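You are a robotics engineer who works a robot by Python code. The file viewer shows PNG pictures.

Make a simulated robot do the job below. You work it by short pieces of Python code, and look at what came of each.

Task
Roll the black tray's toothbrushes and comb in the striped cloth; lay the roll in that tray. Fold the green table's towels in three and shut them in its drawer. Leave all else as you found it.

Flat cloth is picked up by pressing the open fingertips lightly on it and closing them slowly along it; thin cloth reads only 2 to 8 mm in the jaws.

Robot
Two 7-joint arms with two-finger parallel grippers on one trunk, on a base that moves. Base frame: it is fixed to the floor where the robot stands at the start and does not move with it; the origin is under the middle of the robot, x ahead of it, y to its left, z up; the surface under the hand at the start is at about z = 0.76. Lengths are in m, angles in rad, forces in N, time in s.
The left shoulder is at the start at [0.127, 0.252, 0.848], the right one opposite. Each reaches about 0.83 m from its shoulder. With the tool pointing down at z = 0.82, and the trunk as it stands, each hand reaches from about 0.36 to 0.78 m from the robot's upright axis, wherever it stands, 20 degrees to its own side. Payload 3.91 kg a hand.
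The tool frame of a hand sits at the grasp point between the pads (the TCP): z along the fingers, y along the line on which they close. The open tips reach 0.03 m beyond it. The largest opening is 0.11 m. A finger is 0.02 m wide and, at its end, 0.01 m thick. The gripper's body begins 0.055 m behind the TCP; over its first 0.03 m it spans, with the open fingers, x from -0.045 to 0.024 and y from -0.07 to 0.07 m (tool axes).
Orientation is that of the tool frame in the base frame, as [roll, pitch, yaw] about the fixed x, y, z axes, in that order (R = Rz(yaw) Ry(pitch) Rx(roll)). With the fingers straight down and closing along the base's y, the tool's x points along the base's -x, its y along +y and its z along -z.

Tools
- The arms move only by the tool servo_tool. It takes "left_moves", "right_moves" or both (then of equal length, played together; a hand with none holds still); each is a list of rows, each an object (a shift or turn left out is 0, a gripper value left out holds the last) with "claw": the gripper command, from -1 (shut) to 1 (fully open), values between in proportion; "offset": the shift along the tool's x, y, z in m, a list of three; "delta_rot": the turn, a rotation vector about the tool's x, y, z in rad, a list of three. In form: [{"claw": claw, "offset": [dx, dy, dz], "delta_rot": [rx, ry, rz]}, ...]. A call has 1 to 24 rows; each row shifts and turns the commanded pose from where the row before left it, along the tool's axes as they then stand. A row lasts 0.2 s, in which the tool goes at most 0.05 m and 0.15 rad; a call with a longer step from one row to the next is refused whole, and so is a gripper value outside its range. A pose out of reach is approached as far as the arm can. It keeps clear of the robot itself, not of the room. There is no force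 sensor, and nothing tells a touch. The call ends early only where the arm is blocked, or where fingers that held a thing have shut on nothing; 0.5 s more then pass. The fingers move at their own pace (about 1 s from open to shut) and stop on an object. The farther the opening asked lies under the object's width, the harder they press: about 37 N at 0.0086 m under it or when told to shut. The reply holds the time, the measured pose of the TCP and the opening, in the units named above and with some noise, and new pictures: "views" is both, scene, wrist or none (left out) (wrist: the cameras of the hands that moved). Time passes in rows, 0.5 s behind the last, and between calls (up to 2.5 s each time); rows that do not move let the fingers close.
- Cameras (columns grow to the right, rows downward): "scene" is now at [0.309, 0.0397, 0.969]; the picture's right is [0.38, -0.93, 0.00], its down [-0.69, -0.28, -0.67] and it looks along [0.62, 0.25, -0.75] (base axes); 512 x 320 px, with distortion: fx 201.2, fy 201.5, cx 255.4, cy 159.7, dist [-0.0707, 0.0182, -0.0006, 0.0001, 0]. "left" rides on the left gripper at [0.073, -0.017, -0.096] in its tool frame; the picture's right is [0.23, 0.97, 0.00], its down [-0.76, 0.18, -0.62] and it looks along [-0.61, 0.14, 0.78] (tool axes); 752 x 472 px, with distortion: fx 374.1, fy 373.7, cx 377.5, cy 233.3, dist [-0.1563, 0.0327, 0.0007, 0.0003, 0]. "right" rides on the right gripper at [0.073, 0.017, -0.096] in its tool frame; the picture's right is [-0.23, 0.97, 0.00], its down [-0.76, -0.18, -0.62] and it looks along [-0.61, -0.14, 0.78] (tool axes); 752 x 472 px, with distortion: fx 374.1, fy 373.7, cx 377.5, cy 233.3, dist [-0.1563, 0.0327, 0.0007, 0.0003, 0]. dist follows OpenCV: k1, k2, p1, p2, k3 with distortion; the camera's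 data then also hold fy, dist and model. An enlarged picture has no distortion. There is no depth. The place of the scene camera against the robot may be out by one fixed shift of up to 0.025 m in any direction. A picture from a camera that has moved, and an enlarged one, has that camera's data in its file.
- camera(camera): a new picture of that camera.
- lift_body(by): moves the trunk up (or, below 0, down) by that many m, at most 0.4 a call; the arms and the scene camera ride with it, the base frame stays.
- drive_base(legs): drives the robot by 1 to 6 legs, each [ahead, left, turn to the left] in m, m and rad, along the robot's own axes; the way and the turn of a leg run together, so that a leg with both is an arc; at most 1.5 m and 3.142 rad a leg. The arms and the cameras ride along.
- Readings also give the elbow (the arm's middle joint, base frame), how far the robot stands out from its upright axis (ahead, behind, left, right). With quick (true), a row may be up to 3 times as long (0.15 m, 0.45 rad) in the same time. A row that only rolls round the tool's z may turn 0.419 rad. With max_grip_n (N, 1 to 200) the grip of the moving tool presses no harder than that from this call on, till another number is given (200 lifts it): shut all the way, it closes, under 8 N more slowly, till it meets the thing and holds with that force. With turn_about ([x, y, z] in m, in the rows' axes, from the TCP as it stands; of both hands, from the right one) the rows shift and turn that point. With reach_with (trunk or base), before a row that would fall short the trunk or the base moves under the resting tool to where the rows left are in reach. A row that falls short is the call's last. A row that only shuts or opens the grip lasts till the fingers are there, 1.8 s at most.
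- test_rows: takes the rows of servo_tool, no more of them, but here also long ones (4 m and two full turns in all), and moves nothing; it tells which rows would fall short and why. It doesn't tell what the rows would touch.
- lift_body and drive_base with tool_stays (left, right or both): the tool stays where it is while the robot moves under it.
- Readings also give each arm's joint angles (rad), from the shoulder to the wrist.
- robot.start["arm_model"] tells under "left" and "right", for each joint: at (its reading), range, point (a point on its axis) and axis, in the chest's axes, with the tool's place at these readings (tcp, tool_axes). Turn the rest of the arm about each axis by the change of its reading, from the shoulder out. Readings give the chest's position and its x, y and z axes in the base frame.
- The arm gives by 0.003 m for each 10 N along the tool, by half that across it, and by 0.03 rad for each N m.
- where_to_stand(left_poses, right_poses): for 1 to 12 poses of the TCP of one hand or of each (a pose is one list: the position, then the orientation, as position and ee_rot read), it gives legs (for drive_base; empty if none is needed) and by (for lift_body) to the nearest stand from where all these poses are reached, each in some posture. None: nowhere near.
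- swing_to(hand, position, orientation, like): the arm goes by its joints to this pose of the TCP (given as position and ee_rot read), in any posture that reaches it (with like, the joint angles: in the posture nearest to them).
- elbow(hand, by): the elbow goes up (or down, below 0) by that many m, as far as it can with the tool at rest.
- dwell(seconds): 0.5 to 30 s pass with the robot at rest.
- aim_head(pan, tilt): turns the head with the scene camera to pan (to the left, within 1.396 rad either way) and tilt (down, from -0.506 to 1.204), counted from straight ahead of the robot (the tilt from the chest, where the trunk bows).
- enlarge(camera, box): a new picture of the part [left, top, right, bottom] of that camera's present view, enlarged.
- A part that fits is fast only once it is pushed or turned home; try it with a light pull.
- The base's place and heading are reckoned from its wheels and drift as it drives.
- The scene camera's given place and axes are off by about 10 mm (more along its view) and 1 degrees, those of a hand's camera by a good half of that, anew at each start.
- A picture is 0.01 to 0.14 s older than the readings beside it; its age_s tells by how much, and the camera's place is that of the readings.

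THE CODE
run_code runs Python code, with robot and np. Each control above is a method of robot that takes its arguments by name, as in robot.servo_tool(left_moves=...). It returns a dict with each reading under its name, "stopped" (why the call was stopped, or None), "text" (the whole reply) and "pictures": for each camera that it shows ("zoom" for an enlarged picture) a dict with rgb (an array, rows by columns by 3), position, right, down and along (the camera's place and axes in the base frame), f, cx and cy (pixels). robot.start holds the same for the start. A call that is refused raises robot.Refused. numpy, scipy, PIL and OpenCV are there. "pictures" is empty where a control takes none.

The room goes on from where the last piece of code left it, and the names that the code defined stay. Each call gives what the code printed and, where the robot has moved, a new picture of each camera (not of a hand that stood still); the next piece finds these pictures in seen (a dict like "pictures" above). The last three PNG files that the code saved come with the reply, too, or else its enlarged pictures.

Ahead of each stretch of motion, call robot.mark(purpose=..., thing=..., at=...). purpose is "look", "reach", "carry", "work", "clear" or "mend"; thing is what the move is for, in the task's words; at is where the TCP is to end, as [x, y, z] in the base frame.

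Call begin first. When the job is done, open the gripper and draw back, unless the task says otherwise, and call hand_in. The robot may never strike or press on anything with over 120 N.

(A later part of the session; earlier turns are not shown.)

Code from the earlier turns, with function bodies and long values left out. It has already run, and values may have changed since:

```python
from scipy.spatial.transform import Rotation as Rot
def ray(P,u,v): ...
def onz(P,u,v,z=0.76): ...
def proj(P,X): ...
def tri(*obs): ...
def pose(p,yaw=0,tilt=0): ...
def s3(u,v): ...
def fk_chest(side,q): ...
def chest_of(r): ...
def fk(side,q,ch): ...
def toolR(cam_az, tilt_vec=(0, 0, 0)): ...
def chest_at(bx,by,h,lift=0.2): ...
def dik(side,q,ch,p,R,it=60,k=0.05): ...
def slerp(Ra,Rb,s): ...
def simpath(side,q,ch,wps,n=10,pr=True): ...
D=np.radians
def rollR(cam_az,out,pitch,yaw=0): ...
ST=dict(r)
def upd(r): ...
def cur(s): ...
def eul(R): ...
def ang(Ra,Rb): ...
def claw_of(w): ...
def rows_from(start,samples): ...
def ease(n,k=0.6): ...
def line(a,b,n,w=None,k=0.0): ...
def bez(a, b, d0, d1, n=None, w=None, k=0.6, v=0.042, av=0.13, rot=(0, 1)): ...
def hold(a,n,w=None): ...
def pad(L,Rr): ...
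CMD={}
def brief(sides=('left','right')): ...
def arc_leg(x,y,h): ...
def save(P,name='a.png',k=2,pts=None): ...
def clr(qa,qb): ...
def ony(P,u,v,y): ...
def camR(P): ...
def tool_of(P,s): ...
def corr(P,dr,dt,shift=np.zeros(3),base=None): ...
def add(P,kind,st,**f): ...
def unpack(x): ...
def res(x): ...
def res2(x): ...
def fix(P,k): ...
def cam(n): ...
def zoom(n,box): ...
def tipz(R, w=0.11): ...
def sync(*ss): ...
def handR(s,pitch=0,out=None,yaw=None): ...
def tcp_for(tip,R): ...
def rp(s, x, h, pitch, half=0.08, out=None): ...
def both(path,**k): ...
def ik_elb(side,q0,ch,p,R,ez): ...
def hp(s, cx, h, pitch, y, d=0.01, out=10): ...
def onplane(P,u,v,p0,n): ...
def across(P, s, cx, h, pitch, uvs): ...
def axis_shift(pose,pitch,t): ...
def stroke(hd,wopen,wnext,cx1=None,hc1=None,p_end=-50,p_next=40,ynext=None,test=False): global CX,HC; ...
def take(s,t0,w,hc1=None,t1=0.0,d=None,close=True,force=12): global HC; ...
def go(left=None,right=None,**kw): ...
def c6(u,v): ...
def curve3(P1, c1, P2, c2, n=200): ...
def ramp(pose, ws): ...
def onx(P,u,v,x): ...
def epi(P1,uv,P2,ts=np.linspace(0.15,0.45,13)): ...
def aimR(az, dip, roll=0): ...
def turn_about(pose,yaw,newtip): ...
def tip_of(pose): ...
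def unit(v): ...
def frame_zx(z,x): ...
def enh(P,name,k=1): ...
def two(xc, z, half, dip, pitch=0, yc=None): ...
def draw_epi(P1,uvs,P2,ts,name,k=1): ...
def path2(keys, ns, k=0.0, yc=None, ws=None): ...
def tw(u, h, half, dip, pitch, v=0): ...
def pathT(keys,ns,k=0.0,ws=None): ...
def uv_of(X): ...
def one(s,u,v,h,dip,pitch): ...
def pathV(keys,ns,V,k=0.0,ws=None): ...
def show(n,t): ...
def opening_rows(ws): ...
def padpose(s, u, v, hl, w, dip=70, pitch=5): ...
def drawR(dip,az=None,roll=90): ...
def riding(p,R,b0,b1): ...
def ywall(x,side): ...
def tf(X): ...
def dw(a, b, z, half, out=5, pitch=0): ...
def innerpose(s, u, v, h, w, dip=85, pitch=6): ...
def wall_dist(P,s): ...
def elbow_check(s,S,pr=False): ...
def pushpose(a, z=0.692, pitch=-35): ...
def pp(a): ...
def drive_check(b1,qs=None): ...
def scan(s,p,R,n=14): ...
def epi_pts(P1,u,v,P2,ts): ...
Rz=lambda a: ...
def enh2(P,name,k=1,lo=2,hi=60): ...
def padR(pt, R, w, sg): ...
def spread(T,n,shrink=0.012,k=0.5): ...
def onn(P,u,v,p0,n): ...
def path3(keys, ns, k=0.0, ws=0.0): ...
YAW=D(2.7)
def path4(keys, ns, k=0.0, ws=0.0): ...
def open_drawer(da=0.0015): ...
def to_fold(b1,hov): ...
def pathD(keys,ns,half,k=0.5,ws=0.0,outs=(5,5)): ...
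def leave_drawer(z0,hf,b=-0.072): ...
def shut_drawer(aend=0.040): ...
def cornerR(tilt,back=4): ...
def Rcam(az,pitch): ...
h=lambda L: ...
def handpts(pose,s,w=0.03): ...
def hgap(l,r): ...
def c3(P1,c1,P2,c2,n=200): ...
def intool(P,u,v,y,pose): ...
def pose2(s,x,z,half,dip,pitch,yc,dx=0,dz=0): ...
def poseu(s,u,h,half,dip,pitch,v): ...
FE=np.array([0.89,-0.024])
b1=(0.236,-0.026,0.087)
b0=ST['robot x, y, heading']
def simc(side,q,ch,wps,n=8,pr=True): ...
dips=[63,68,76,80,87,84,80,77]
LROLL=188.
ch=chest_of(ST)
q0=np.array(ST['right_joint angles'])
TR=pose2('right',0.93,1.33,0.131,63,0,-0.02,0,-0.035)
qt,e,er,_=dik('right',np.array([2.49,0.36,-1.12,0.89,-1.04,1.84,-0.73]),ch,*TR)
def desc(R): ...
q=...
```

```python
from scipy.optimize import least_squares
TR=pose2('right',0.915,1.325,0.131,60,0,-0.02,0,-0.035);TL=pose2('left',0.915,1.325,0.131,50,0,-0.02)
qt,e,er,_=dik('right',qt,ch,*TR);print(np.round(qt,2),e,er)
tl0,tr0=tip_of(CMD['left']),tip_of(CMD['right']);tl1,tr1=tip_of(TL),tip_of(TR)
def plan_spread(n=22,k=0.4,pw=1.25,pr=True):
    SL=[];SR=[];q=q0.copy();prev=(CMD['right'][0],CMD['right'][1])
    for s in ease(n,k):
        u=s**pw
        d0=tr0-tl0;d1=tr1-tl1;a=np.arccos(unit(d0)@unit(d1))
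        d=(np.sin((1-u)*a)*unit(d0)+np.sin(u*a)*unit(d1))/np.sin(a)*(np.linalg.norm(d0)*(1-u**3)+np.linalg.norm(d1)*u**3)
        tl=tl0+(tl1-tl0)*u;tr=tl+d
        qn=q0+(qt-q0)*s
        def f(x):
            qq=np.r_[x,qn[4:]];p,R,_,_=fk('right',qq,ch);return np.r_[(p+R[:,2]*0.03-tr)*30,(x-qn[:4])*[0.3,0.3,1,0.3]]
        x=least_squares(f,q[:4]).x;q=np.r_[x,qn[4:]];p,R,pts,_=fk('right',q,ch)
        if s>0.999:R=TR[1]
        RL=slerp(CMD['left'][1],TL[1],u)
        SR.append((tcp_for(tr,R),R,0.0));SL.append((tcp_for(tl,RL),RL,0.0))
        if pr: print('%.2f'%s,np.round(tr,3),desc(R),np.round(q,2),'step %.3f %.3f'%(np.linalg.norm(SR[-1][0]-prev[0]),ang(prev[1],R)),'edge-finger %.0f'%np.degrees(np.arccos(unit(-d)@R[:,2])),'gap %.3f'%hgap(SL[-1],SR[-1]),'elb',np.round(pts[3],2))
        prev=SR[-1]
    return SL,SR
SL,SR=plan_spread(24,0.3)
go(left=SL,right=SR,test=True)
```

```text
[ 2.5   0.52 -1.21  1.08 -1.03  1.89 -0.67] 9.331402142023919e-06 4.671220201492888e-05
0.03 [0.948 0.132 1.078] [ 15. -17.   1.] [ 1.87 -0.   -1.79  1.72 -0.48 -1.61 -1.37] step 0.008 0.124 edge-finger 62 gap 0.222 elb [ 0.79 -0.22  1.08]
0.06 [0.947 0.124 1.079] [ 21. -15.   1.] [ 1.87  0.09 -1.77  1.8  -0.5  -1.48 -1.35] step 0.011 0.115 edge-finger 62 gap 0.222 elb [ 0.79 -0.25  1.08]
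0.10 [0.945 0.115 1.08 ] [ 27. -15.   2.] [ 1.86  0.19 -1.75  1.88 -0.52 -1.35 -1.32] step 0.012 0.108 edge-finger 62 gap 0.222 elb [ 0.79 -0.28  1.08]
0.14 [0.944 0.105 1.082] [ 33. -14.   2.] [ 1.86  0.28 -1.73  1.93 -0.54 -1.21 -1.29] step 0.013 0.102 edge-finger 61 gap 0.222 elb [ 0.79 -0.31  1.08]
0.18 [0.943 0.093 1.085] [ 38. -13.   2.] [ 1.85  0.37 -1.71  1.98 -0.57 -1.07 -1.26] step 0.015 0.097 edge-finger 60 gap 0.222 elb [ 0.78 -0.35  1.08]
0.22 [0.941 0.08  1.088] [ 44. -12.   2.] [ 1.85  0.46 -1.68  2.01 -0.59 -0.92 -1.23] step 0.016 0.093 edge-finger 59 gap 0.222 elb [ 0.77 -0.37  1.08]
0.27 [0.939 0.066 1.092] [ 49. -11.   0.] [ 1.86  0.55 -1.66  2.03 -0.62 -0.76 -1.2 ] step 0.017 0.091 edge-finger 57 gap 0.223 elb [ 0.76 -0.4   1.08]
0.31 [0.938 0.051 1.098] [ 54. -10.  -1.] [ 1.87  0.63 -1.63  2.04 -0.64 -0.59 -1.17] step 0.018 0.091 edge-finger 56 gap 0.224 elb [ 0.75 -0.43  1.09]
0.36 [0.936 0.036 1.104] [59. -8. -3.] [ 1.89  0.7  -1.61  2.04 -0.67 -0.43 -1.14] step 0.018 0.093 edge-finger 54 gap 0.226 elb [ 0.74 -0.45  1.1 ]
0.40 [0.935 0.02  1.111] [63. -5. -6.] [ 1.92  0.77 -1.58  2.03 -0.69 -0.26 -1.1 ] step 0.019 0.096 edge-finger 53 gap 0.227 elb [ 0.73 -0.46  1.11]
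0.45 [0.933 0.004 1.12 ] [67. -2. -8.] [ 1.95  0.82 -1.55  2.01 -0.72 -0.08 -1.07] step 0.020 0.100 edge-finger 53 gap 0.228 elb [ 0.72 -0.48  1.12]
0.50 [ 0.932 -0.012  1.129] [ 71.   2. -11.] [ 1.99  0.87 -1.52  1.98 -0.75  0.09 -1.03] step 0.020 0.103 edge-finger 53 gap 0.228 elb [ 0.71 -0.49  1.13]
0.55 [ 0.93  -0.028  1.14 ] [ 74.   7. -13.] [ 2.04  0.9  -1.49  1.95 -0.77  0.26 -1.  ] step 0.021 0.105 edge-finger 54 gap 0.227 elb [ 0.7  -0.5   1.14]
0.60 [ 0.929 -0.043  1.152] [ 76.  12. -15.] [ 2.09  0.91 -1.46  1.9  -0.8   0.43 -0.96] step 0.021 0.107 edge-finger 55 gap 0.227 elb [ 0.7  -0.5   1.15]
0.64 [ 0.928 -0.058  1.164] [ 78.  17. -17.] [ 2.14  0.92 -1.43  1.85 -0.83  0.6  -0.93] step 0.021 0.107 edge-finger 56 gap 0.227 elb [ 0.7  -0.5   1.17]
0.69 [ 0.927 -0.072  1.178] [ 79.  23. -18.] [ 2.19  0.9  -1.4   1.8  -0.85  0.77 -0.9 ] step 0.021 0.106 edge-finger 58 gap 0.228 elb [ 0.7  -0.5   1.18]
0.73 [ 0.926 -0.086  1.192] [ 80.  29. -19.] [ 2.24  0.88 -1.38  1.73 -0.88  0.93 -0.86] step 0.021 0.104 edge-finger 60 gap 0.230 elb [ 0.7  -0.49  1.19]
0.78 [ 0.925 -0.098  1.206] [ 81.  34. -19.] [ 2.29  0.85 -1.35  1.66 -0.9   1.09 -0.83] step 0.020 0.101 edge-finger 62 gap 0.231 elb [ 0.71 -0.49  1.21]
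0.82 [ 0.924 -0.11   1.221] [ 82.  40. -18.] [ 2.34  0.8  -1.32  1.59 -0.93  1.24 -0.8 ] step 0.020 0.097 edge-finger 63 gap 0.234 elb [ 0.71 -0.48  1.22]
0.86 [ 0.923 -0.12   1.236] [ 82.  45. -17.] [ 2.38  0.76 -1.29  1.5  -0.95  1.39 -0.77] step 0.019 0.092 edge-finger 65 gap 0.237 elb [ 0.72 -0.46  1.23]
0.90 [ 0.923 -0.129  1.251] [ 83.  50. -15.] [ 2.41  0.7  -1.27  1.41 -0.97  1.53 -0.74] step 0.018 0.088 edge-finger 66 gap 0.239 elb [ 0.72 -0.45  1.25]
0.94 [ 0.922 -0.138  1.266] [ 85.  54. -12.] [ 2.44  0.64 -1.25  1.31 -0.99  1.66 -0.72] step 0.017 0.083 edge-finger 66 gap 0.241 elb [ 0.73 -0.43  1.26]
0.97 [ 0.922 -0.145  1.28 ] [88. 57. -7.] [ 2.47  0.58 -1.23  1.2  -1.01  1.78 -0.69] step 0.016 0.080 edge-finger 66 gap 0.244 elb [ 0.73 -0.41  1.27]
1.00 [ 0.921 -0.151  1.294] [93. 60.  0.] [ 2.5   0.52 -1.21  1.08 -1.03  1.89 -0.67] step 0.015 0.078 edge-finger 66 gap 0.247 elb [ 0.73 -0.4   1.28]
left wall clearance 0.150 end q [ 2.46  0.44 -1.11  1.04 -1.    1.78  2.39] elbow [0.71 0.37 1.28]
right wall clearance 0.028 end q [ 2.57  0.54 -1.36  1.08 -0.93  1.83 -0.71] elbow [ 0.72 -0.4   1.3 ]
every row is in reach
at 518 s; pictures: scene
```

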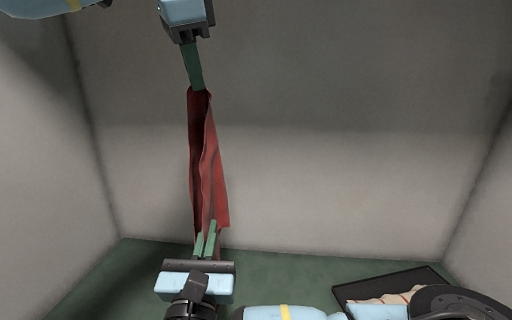

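```python
def plan_spread(n=24,k=0.3,pw=1.25,pr=True,bul=(0.035,0.03,0)):
    SL=[];SR=[];q=q0.copy();prev=(CMD['right'][0],CMD['right'][1])
    for s in ease(n,k):
        u=s**pw
        d0=tr0-tl0;d1=tr1-tl1;a=np.arccos(unit(d0)@unit(d1))
        d=(np.sin((1-u)*a)*unit(d0)+np.sin(u*a)*unit(d1))/np.sin(a)*(np.linalg.norm(d0)*(1-u**3)+np.linalg.norm(d1)*u**3)
        tl=tl0+(tl1-tl0)*u+np.array(bul)*np.sin(np.pi*s**1.3)**1.5*(s<0.999);tr=tl+d
        qn=q0+(qt-q0)*s
        def f(x):
            qq=np.r_[x,qn[4:]];p,R,_,_=fk('right',qq,ch);return np.r_[(p+R[:,2]*0.03-tr)*30,(x-qn[:4])*[0.3,0.3,1,0.3]]
        x=least_squares(f,q[:4]).x;q=np.r_[x,qn[4:]];p,R,pts,_=fk('right',q,ch)
        if s>0.999:R=TR[1]
        RL=slerp(CMD['left'][1],TL[1],u)
        SR.append((tcp_for(tr,R),R,0.0));SL.append((tcp_for(tl,RL),RL,0.0))
        if pr: print('%.2f'%s,np.round(tl,3),np.round(tr,3),desc(R),np.round(q,2),'step %.3f %.3f'%(np.linalg.norm(SR[-1][0]-prev[0]),ang(prev[1],R)),'elb',np.round(pts[3],2))
        prev=SR[-1]
    return SL,SR
SL,SR=plan_spread(22,0.3)
go(left=SL,right=SR,test=True)
```

```text
0.03 [0.99  0.16  1.313] [0.948 0.131 1.078] [ 15. -16.   1.] [ 1.87  0.   -1.79  1.72 -0.48 -1.59 -1.37] step 0.009 0.134 elb [ 0.79 -0.22  1.08]
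0.07 [0.989 0.16  1.313] [0.948 0.124 1.079] [ 22. -15.   1.] [ 1.87  0.1  -1.77  1.81 -0.51 -1.46 -1.34] step 0.011 0.122 elb [ 0.79 -0.26  1.08]
0.11 [0.988 0.16  1.314] [0.948 0.115 1.081] [ 28. -14.   2.] [ 1.86  0.2  -1.74  1.88 -0.53 -1.32 -1.31] step 0.012 0.113 elb [ 0.79 -0.29  1.08]
0.15 [0.988 0.16  1.314] [0.949 0.105 1.083] [ 34. -14.   2.] [ 1.86  0.3  -1.72  1.92 -0.55 -1.16 -1.28] step 0.013 0.106 elb [ 0.79 -0.32  1.08]
0.20 [0.988 0.161 1.314] [0.95  0.094 1.086] [ 40. -13.   2.] [ 1.86  0.39 -1.7   1.95 -0.58 -1.   -1.25] step 0.014 0.100 elb [ 0.78 -0.35  1.08]
0.25 [0.989 0.162 1.314] [0.952 0.082 1.09 ] [ 46. -12.   0.] [ 1.86  0.47 -1.67  1.97 -0.6  -0.83 -1.22] step 0.015 0.097 elb [ 0.77 -0.38  1.08]
0.29 [0.989 0.164 1.315] [0.955 0.07  1.096] [ 51. -11.  -1.] [ 1.87  0.54 -1.64  1.96 -0.63 -0.65 -1.18] step 0.016 0.097 elb [ 0.76 -0.4   1.09]
0.34 [0.99  0.165 1.315] [0.957 0.058 1.102] [56. -9. -3.] [ 1.89  0.61 -1.61  1.95 -0.66 -0.47 -1.14] step 0.017 0.099 elb [ 0.76 -0.42  1.1 ]
0.40 [0.991 0.167 1.316] [0.96  0.045 1.11 ] [61. -6. -6.] [ 1.92  0.67 -1.58  1.92 -0.69 -0.29 -1.11] step 0.018 0.102 elb [ 0.75 -0.44  1.11]
0.45 [0.99  0.168 1.316] [0.963 0.031 1.119] [66. -3. -8.] [ 1.95  0.71 -1.55  1.89 -0.72 -0.1  -1.07] step 0.019 0.106 elb [ 0.74 -0.45  1.12]
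0.50 [0.989 0.168 1.316] [0.964 0.016 1.129] [ 70.   2. -11.] [ 1.99  0.75 -1.52  1.84 -0.75  0.09 -1.03] step 0.020 0.109 elb [ 0.74 -0.46  1.13]
0.55 [0.987 0.167 1.317] [0.965 0.    1.141] [ 73.   7. -12.] [ 2.04  0.77 -1.49  1.8  -0.78  0.28 -0.99] step 0.022 0.112 elb [ 0.73 -0.46  1.14]
0.60 [0.982 0.164 1.317] [ 0.964 -0.016  1.154] [ 76.  12. -14.] [ 2.09  0.78 -1.46  1.75 -0.81  0.46 -0.96] step 0.023 0.113 elb [ 0.73 -0.47  1.16]
0.66 [0.976 0.16  1.318] [ 0.961 -0.034  1.168] [ 78.  18. -15.] [ 2.14  0.79 -1.43  1.7  -0.84  0.65 -0.92] step 0.024 0.114 elb [ 0.73 -0.47  1.17]
0.71 [0.968 0.155 1.318] [ 0.957 -0.051  1.183] [ 80.  24. -16.] [ 2.2   0.78 -1.39  1.64 -0.86  0.83 -0.88] step 0.025 0.113 elb [ 0.72 -0.47  1.19]
0.75 [0.959 0.148 1.319] [ 0.951 -0.069  1.198] [ 81.  31. -16.] [ 2.25  0.77 -1.36  1.59 -0.89  1.01 -0.85] step 0.025 0.111 elb [ 0.72 -0.47  1.2 ]
0.80 [0.95  0.141 1.319] [ 0.945 -0.087  1.214] [ 82.  37. -16.] [ 2.3   0.75 -1.33  1.52 -0.92  1.18 -0.81] step 0.025 0.108 elb [ 0.72 -0.46  1.21]
0.85 [0.94  0.133 1.32 ] [ 0.939 -0.103  1.231] [ 83.  42. -15.] [ 2.35  0.72 -1.3   1.46 -0.94  1.34 -0.78] step 0.025 0.103 elb [ 0.72 -0.45  1.23]
0.89 [0.93  0.126 1.32 ] [ 0.933 -0.119  1.247] [ 84.  48. -14.] [ 2.39  0.68 -1.28  1.38 -0.97  1.49 -0.75] step 0.023 0.098 elb [ 0.73 -0.44  1.24]
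0.93 [0.921 0.12  1.32 ] [ 0.927 -0.132  1.263] [ 86.  53. -11.] [ 2.43  0.63 -1.25  1.3  -0.99  1.64 -0.72] step 0.022 0.092 elb [ 0.73 -0.43  1.26]
0.97 [0.914 0.114 1.321] [ 0.923 -0.143  1.279] [88. 57. -7.] [ 2.47  0.58 -1.23  1.2  -1.01  1.77 -0.69] step 0.019 0.086 elb [ 0.73 -0.41  1.27]
1.00 [0.909 0.111 1.321] [ 0.921 -0.151  1.294] [93. 60.  0.] [ 2.5   0.52 -1.21  1.08 -1.03  1.89 -0.67] step 0.017 0.083 elb [ 0.73 -0.4   1.28]
left wall clearance 0.151 end q [ 2.45  0.44 -1.09  1.04 -1.01  1.79  2.4 ] elbow [0.71 0.37 1.28]
right wall clearance 0.059 end q [ 2.57  0.54 -1.37  1.08 -0.92  1.83 -0.71] elbow [ 0.72 -0.4   1.3 ]
every row is in reach
at 518 s; pictures: scene
```

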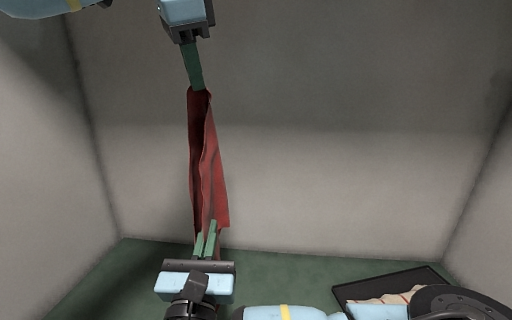

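```python
robot.mark(purpose='work',thing='red towel',at=[float(x) for x in SR[-1][0]])
r=go(left=SL,right=SR)
S0=cam('scene');L0=cam('left');R0_=cam('right')
save(S0,'a.png',2);enh2(L0,'b.png',1,2,80);enh2(R0_,'c.png',1,2,80)
```

```text
t 523.7
  l [0.9071 0.1299 1.3462] z [ 0.04 -0.64 -0.76] open 0.0020 q [ 2.42  0.42 -1.    1.04 -1.07  1.82  2.43] elb [0.71 0.36 1.27]
  r [ 0.9229 -0.1659  1.3194] z [-0.02  0.5  -0.87] open 0.0029 q [ 2.57  0.54 -1.37  1.08 -0.92  1.83 -0.72] elb [ 0.72 -0.4   1.3 ]
   lag l [-0.0008 -0.0002  0.0021] 0.008
   lag r [ 0.001  -0.0001 -0.0001] 0.008
at 524 s; pictures: scene, right, left, a.png, b.png, c.png
```

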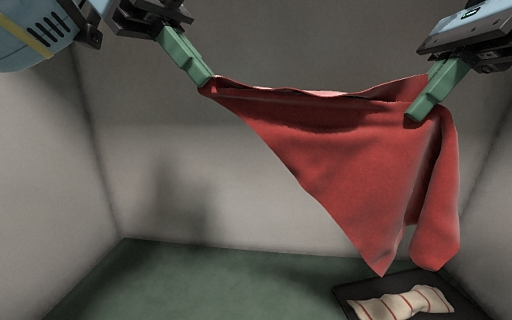

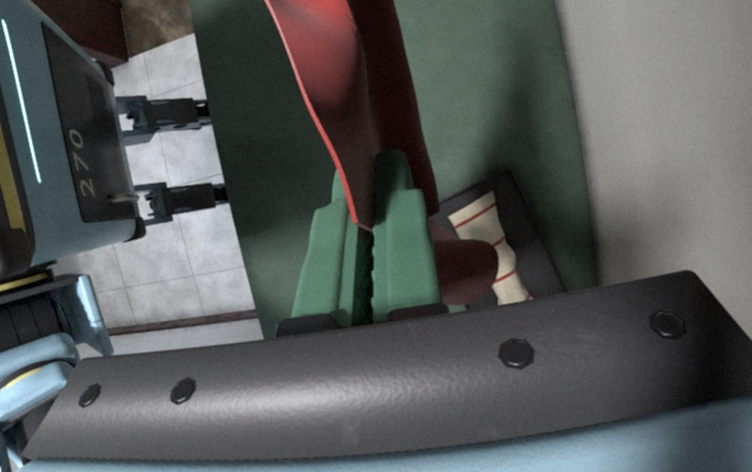

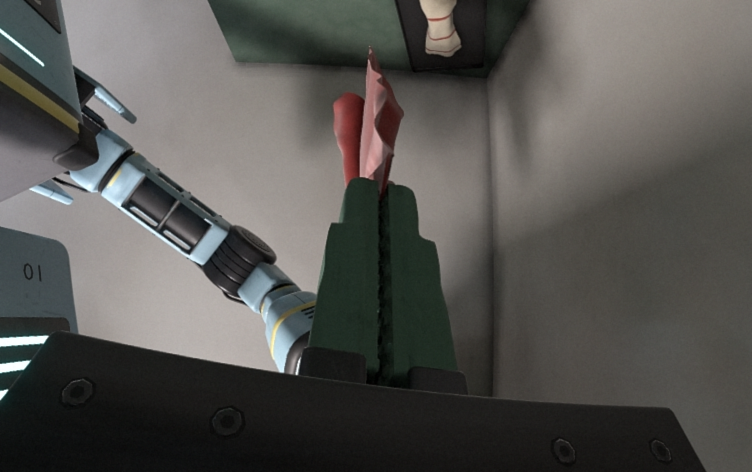

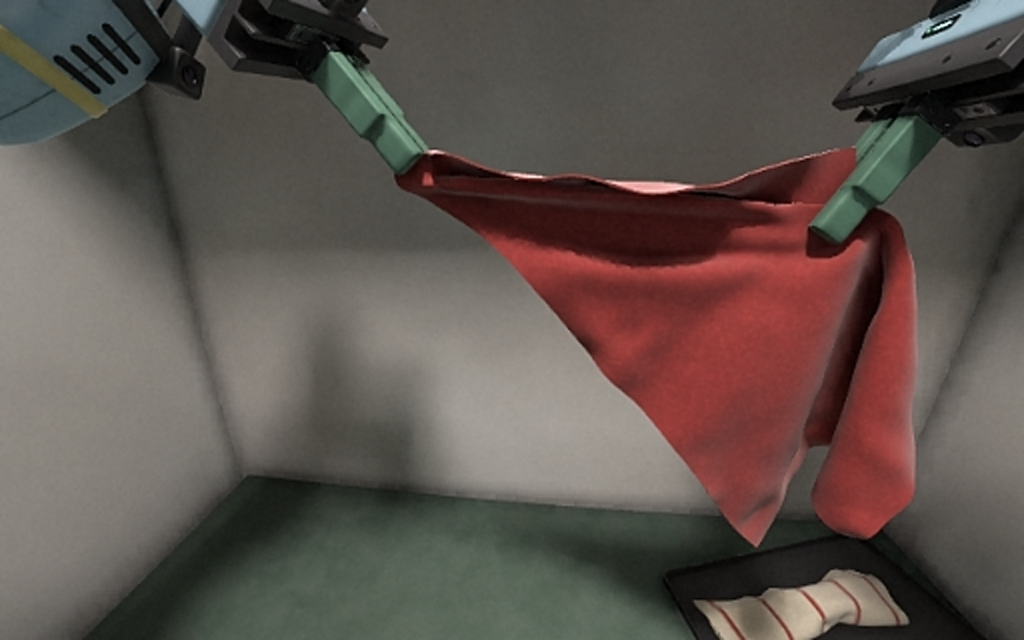

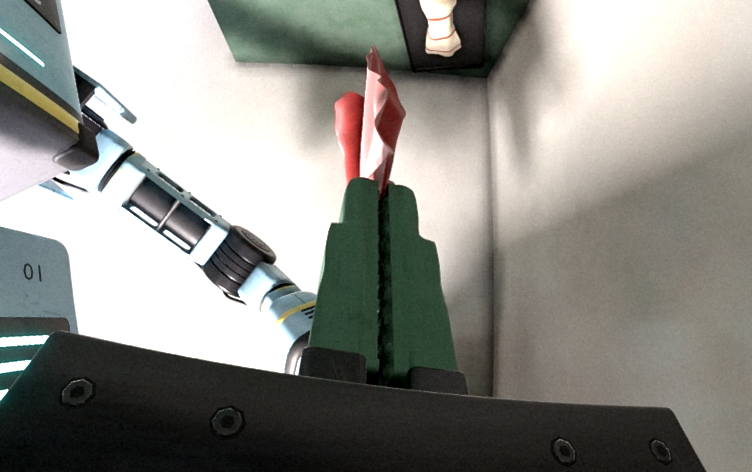

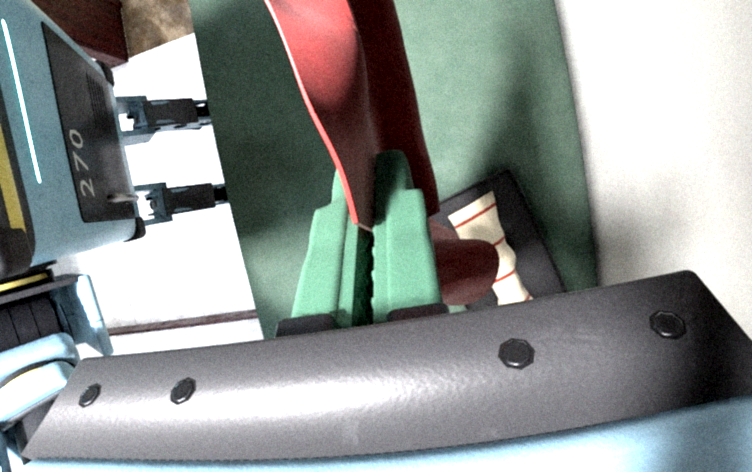

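```python
Zs=zoom('scene',[380,55,480,155]);Zs2=zoom('scene',[340,60,500,290]);Zr=zoom('right',[280,80,520,330])
enh2(Zs,'a.png',2,1,95);enh2(Zs2,'b.png',2,1,95);enh2(Zr,'c.png',1,1,60)
```

```text
at 525 s; pictures: a.png, b.png, c.png
```

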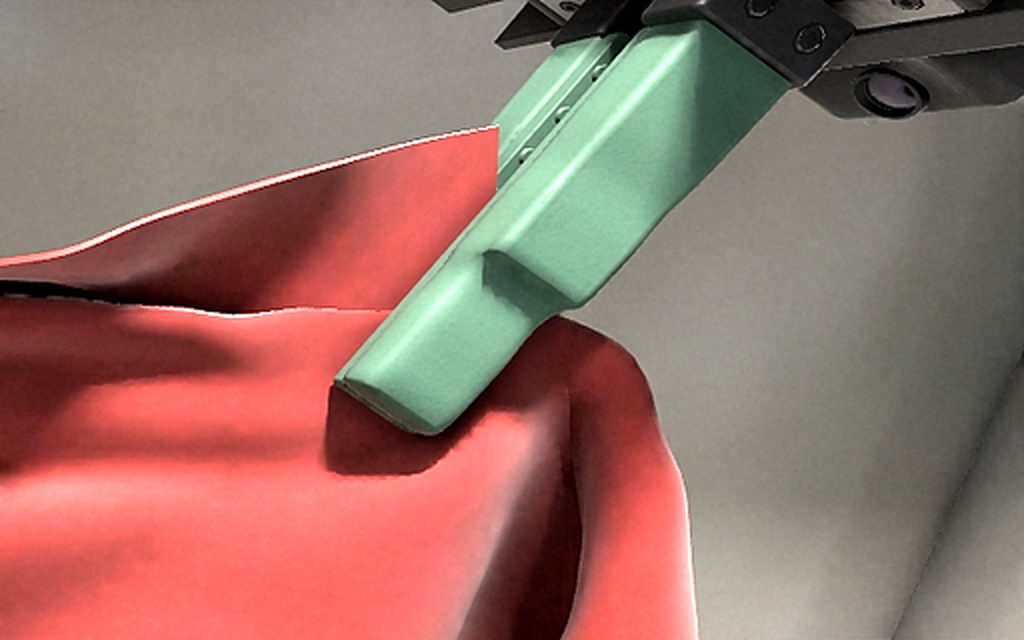

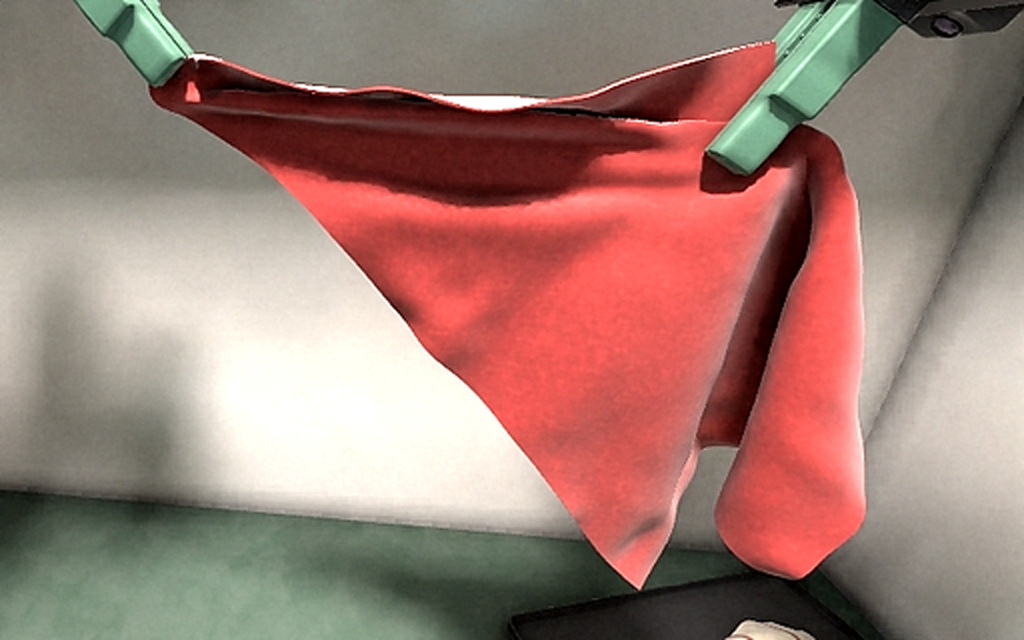

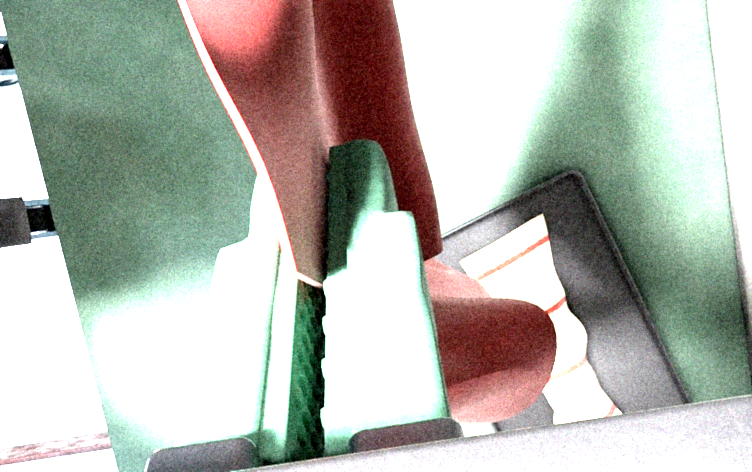

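```python
def arcpair(tl1,RL1,tr1,RR1,n,k=0.4,sag=0.012,bul=(0,0,0)):
    tl0,tr0=tip_of(CMD['left']),tip_of(CMD['right']);tl1=np.array(tl1);tr1=np.array(tr1);SL=[];SR=[]
    d0=tr0-tl0;d1=tr1-tl1;a=np.arccos(unit(d0)@unit(d1))
    for u in ease(n,k):
        d=(np.sin((1-u)*a)*unit(d0)+np.sin(u*a)*unit(d1))/np.sin(a)*(np.linalg.norm(d0)*(1-u)+np.linalg.norm(d1)*u-sag*np.sin(np.pi*u))
        tl=tl0+(tl1-tl0)*u+np.array(bul)*np.sin(np.pi*u);RL=slerp(CMD['left'][1],RL1,u);RR=slerp(CMD['right'][1],RR1,u)
        SL.append((tcp_for(tl,RL),RL,0.0));SR.append((tcp_for(tl+d,RR),RR,0.0))
    return SL,SR
RL1=CMD['left'][1]
SL,SR=arcpair((0.95,0.16,1.322),RL1,(0.952,0.116,1.09),aimR(88,-12),14,bul=(0.02,0.025,0))
m,q,el=elbow_check('right',SR,pr=True)
go(left=SL,right=SR,test=True);print(hgap(SL[-1],SR[-1]))
```

```text
[ 0.73 -0.41  1.28] 0.114
[ 0.73 -0.42  1.27] 0.105
[ 0.74 -0.42  1.25] 0.098
[ 0.74 -0.43  1.22] 0.093
[ 0.75 -0.43  1.2 ] 0.091
[ 0.75 -0.43  1.18] 0.092
[ 0.76 -0.43  1.15] 0.095
[ 0.76 -0.42  1.12] 0.102
[ 0.76 -0.41  1.1 ] 0.112
[ 0.76 -0.4   1.07] 0.126
[ 0.76 -0.38  1.04] 0.142
[ 0.76 -0.36  1.01] 0.161
[ 0.75 -0.34  0.99] 0.18
[ 0.75 -0.32  0.97] 0.199
left wall clearance 0.156 end q [ 2.5   0.37 -1.15  0.69 -1.04  1.91  2.14] elbow [0.71 0.34 1.29]
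right wall clearance 0.091 end q [ 1.45  0.28 -0.94  1.44 -0.7   0.6  -1.35] elbow [ 0.75 -0.32  0.97]
every row is in reach
0.22182144149284955
at 525 s; pictures: scene
```

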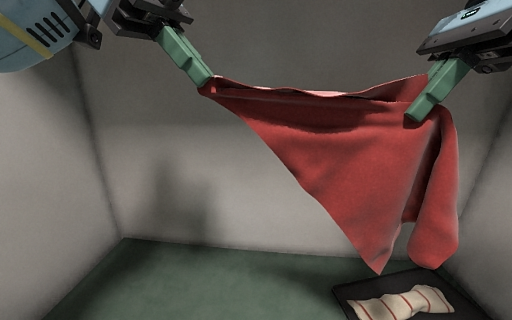

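```python
robot.mark(purpose='mend',thing='red towel, fold caught in the right fingers',at=[float(x) for x in SR[-1][0]])
r=go(left=SL,right=SR)
Zs=zoom('scene',[170,170,300,270]);Zr=zoom('right',[250,60,520,340])
enh2(Zs,'b.png',2,1,70);enh2(Zr,'c.png',1,1,70)
```

```text
t 527.9
  l [0.9481 0.1797 1.3469] z [ 0.03 -0.64 -0.77] open 0.0020 q [ 2.47  0.36 -1.04  0.7  -1.13  1.94  2.17] elb [0.71 0.34 1.29]
  r [0.9511 0.087  1.0845] z [0.03 0.98 0.21] open 0.0029 q [ 1.44  0.28 -0.93  1.43 -0.72  0.6  -1.35] elb [ 0.74 -0.32  0.97]
   lag l [-0.001   0.0004  0.0019] 0.005
   lag r [0.0001 0.0003 0.0007] 0.005
at 528 s; pictures: scene, right, left, b.png, c.png
```

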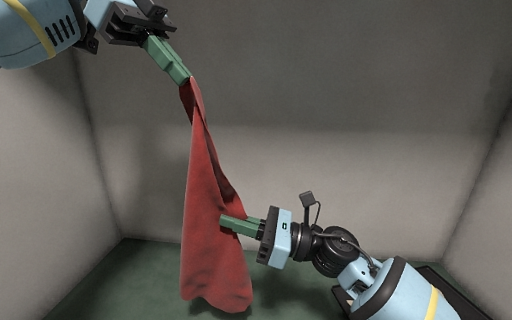

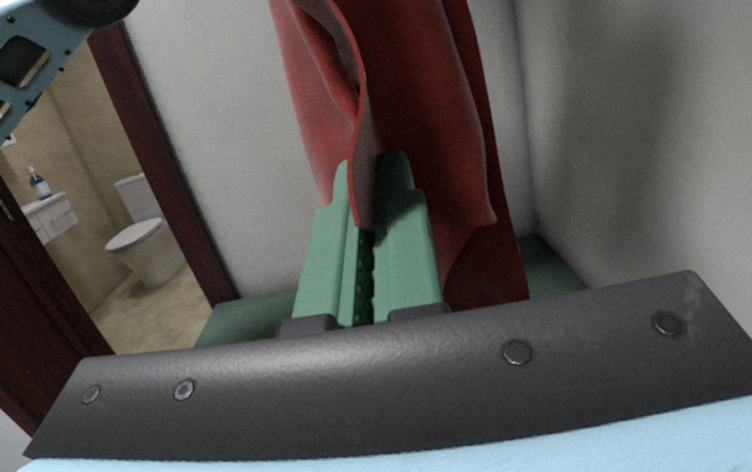

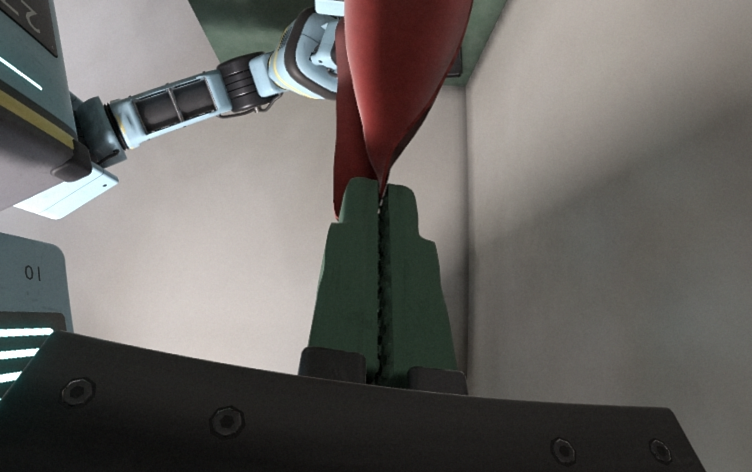

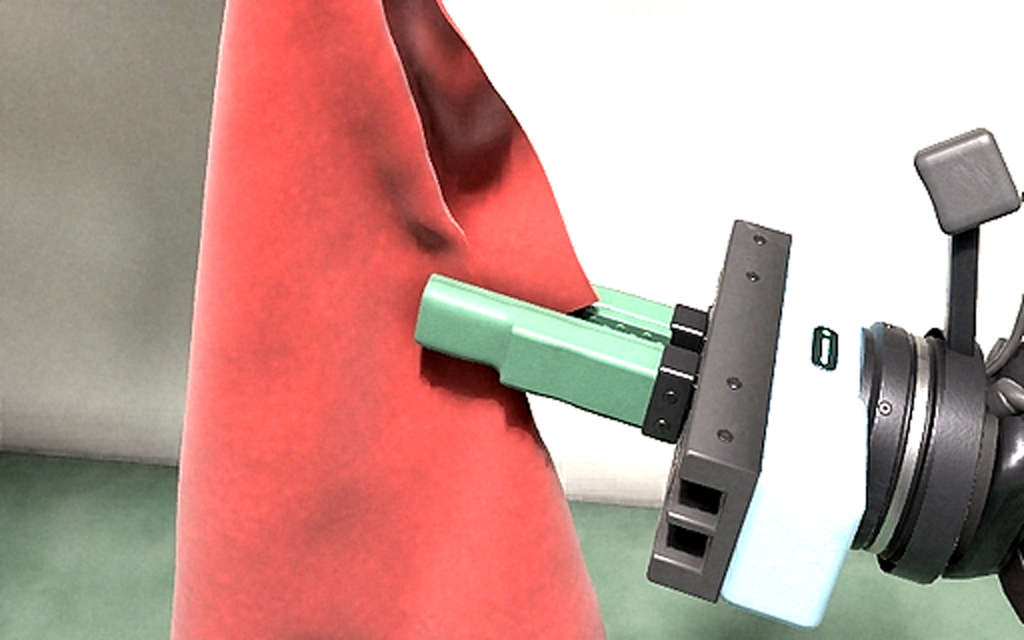

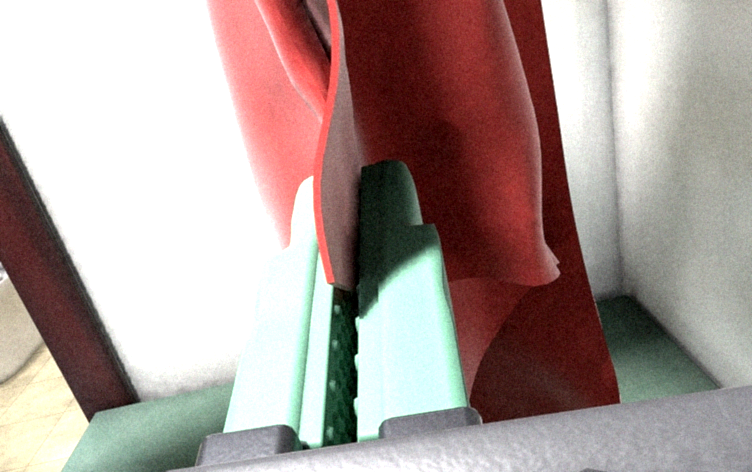

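```python
p,R=CMD['right'][:2]
r=go(right=hold((p,R),1,0.017)+hold((p,R),2,0.017))
Zs=zoom('scene',[170,170,300,270]);Zr=zoom('right',[250,60,520,340])
enh2(Zs,'b.png',2,1,70);enh2(Zr,'c.png',1,1,70)
```

```text
t 530.8
  r [0.951  0.0871 1.0845] z [0.03 0.98 0.21] open 0.0169 q [ 1.44  0.28 -0.93  1.44 -0.72  0.6  -1.35] elb [ 0.75 -0.32  0.97]
   lag r [0.     0.0004 0.0007] 0.005
at 531 s; pictures: scene, right, b.png, c.png
```

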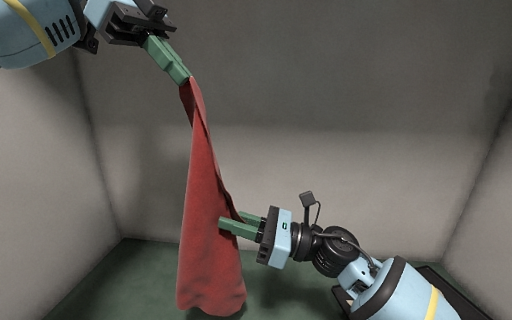

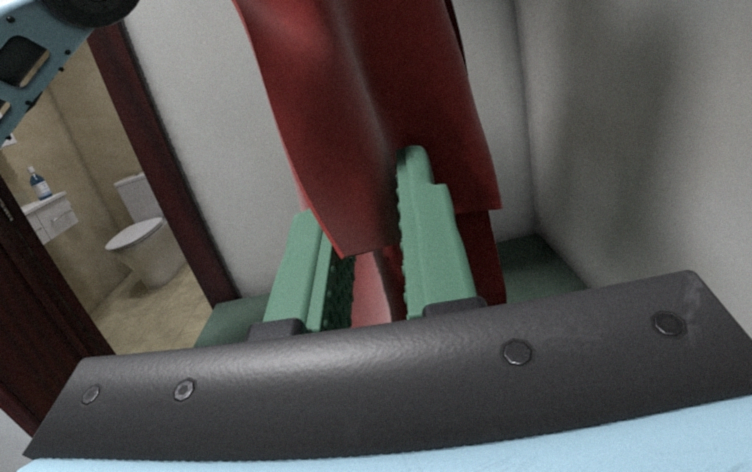

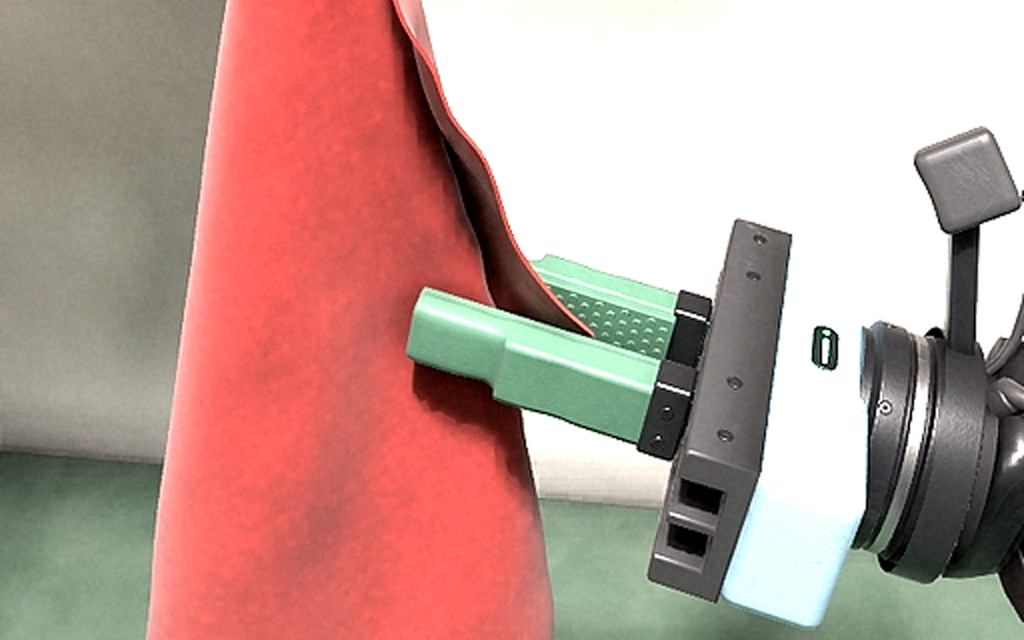

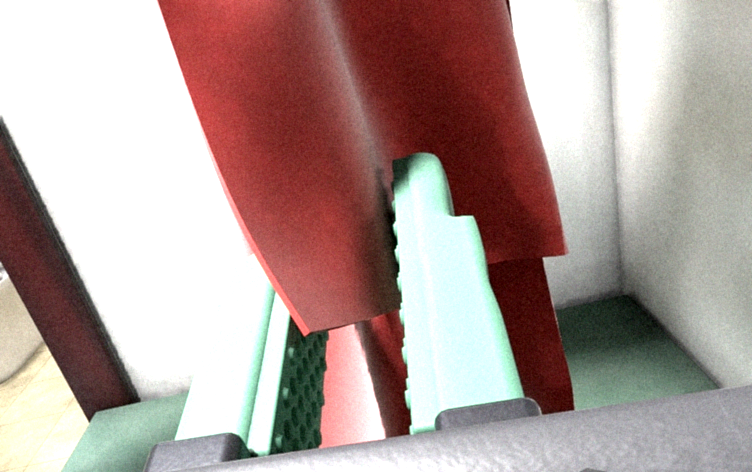

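```python
p,R=CMD['right'][:2]
a=(p+R@[0.002,0.005,-0.004],R);b=(p+R@[0.006,0.005,-0.014],R);c=(p+R@[0.009,0.005,-0.022],R)
r=go(right=[a+(0.027,),b+(0.027,),c+(0.027,)])
Zs=zoom('scene',[170,170,300,270]);Zr=zoom('right',[250,60,520,340])
enh2(Zs,'b.png',2,1,70);enh2(Zr,'c.png',1,1,70)
```

```text
t 533.1
  r [0.955  0.0631 1.0894] z [0.03 0.98 0.21] open 0.0268 q [ 1.44  0.33 -0.91  1.46 -0.7   0.64 -1.33] elb [ 0.74 -0.34  0.97]
   lag r [-0.0002 -0.      0.0014] 0.005
at 533 s; pictures: scene, right, b.png, c.png
```

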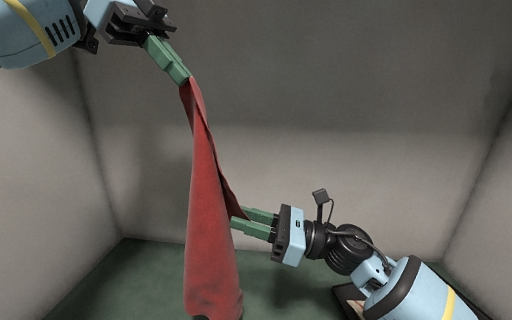

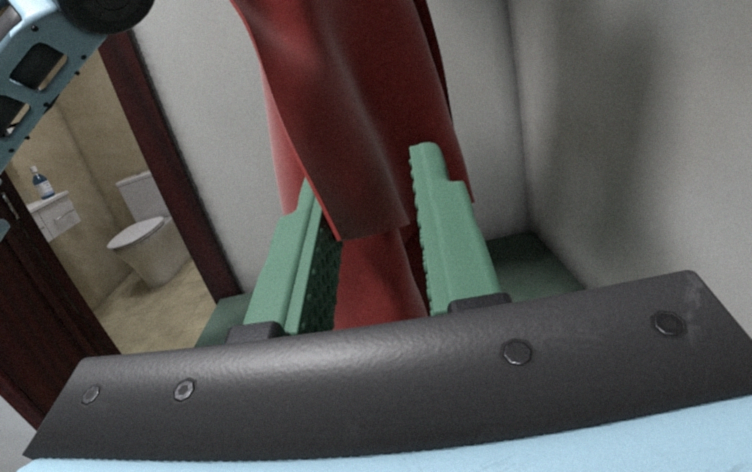

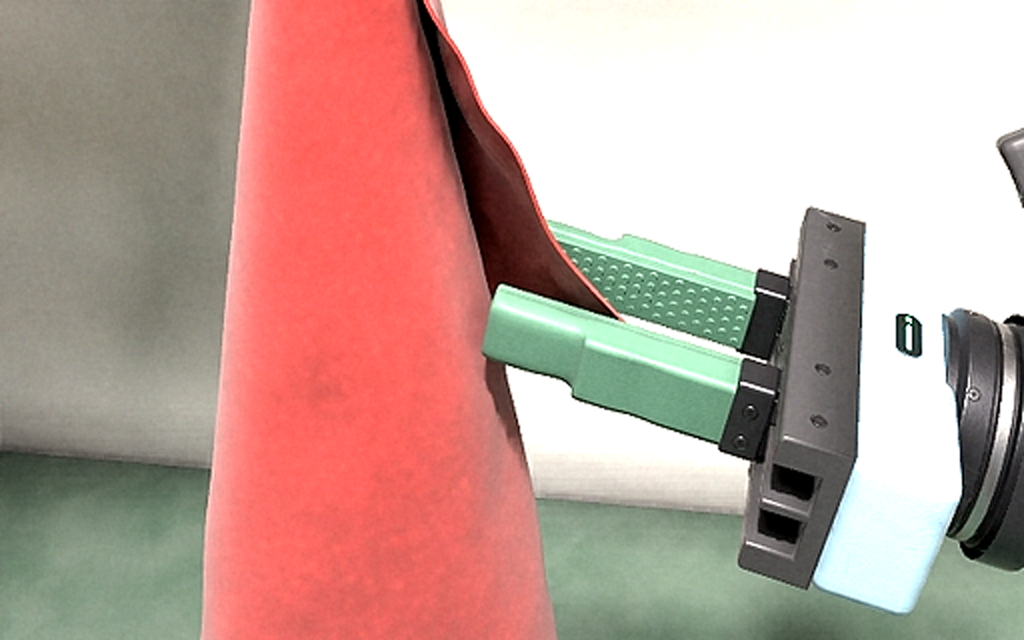

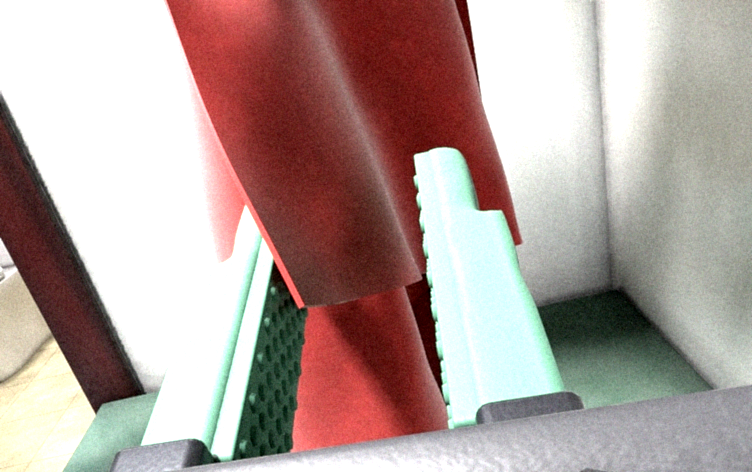

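```python
p,R=cur('right')[:2]
print('corner',intool(Zr,303,307,-0.0134,(p,R)),intool(Zr,303,307,-0.011,(p,R)))
print('edge',[intool(Zr,*uv,-0.0134,(p,R)) for uv in[(262,235),(280,270)]])
print('near tip top (scene)',intool(Zs,500/2,287/2,-0.0134-0.003,(p,R)),'corner vanish',intool(Zs,625/2,321/2,-0.0125,(p,R)))
for uv in[(478,245),(490,285),(505,370),(520,430)]: print('crest',uv,[intool(Zs,uv[0]/2,uv[1]/2,y,(p,R)) for y in(-0.0134,-0.005,0.003)])
robot.dwell(seconds=0.5)
Zs=zoom('scene',[190,180,290,260]);Zr=zoom('right',[250,60,520,340])
enh2(Zs,'b.png',2,1,70);enh2(Zr,'c.png',1,1,70)
```

```text
corner [-0.0037 -0.0134 -0.0008] [ 0.0021 -0.011  -0.0082]
edge [array([ 0.0182, -0.0134, -0.0073]), array([ 0.0092, -0.0134, -0.0054])]
near tip top (scene) [ 0.0107 -0.0164  0.0299] corner vanish [ 0.0093 -0.0125 -0.0074]
crest (478, 245) [array([ 0.0202, -0.0134,  0.0393]), array([ 0.0139, -0.005 ,  0.0409]), array([0.0078, 0.003 , 0.0424])]
crest (490, 285) [array([ 0.0079, -0.0134,  0.0334]), array([ 0.0012, -0.005 ,  0.0348]), array([-0.0052,  0.003 ,  0.0362])]
crest (505, 370) [array([-0.0203, -0.0134,  0.0235]), array([-0.0278, -0.005 ,  0.0246]), array([-0.0349,  0.003 ,  0.0257])]
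crest (520, 430) [array([-0.0405, -0.0134,  0.0149]), array([-0.0486, -0.005 ,  0.0157]), array([-0.0563,  0.003 ,  0.0166])]
at 537 s; pictures: scene, b.png, c.png
```

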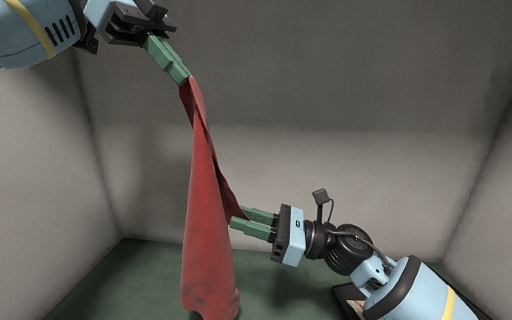

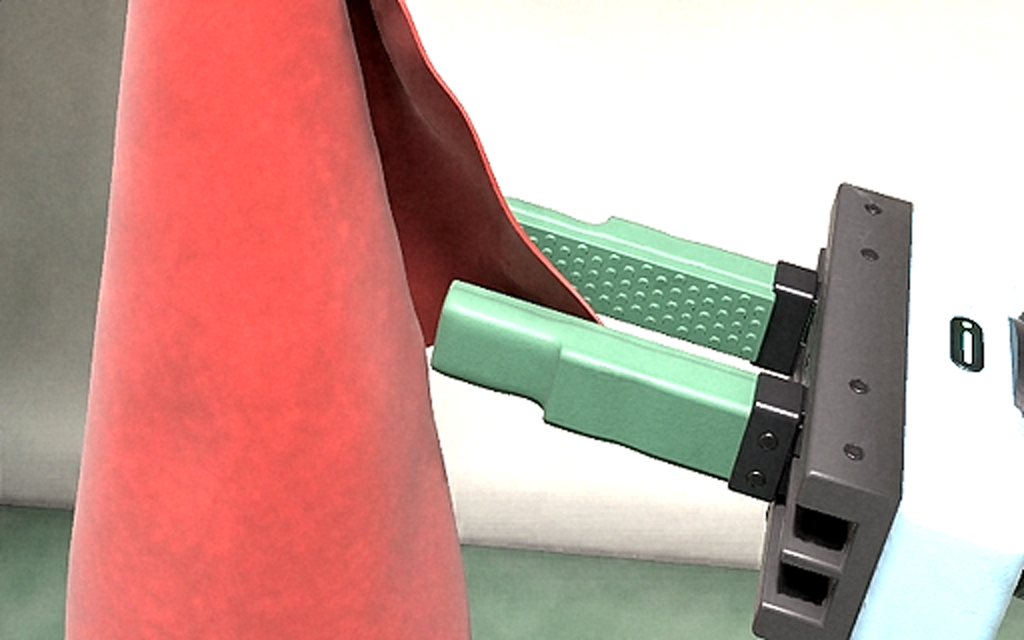

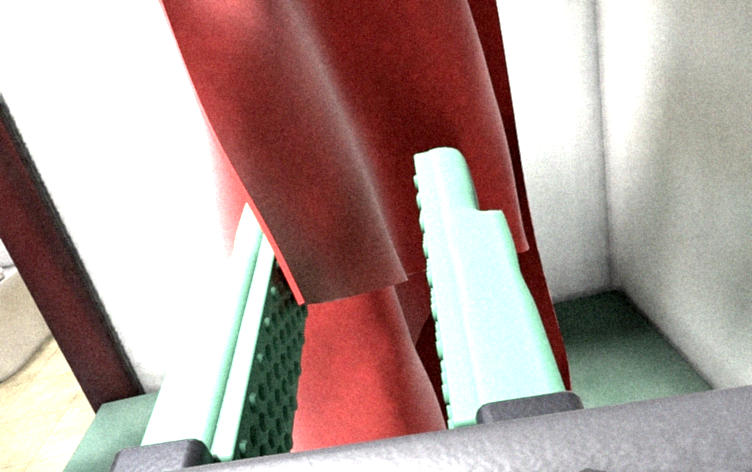

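```python
p,R=CMD['right'][:2]
a=(p+R@[0.001,0.001,-0.006],R);b=(p+R@[0.002,0.001,-0.011],R)
r=go(right=[a+(0.021,),b+(0.014,)])
Zs=zoom('scene',[190,180,290,260]);Zr=zoom('right',[250,60,520,340])
enh2(Zs,'b.png',2,1,70);enh2(Zr,'c.png',1,1,70)
```

```text
t 537.6
  r [0.9559 0.0525 1.089 ] z [0.03 0.98 0.21] open 0.0139 q [ 1.43  0.35 -0.9   1.47 -0.7   0.65 -1.33] elb [ 0.74 -0.35  0.97]
   lag r [0.0001 0.0006 0.0013] 0.004
at 538 s; pictures: scene, right, b.png, c.png
```

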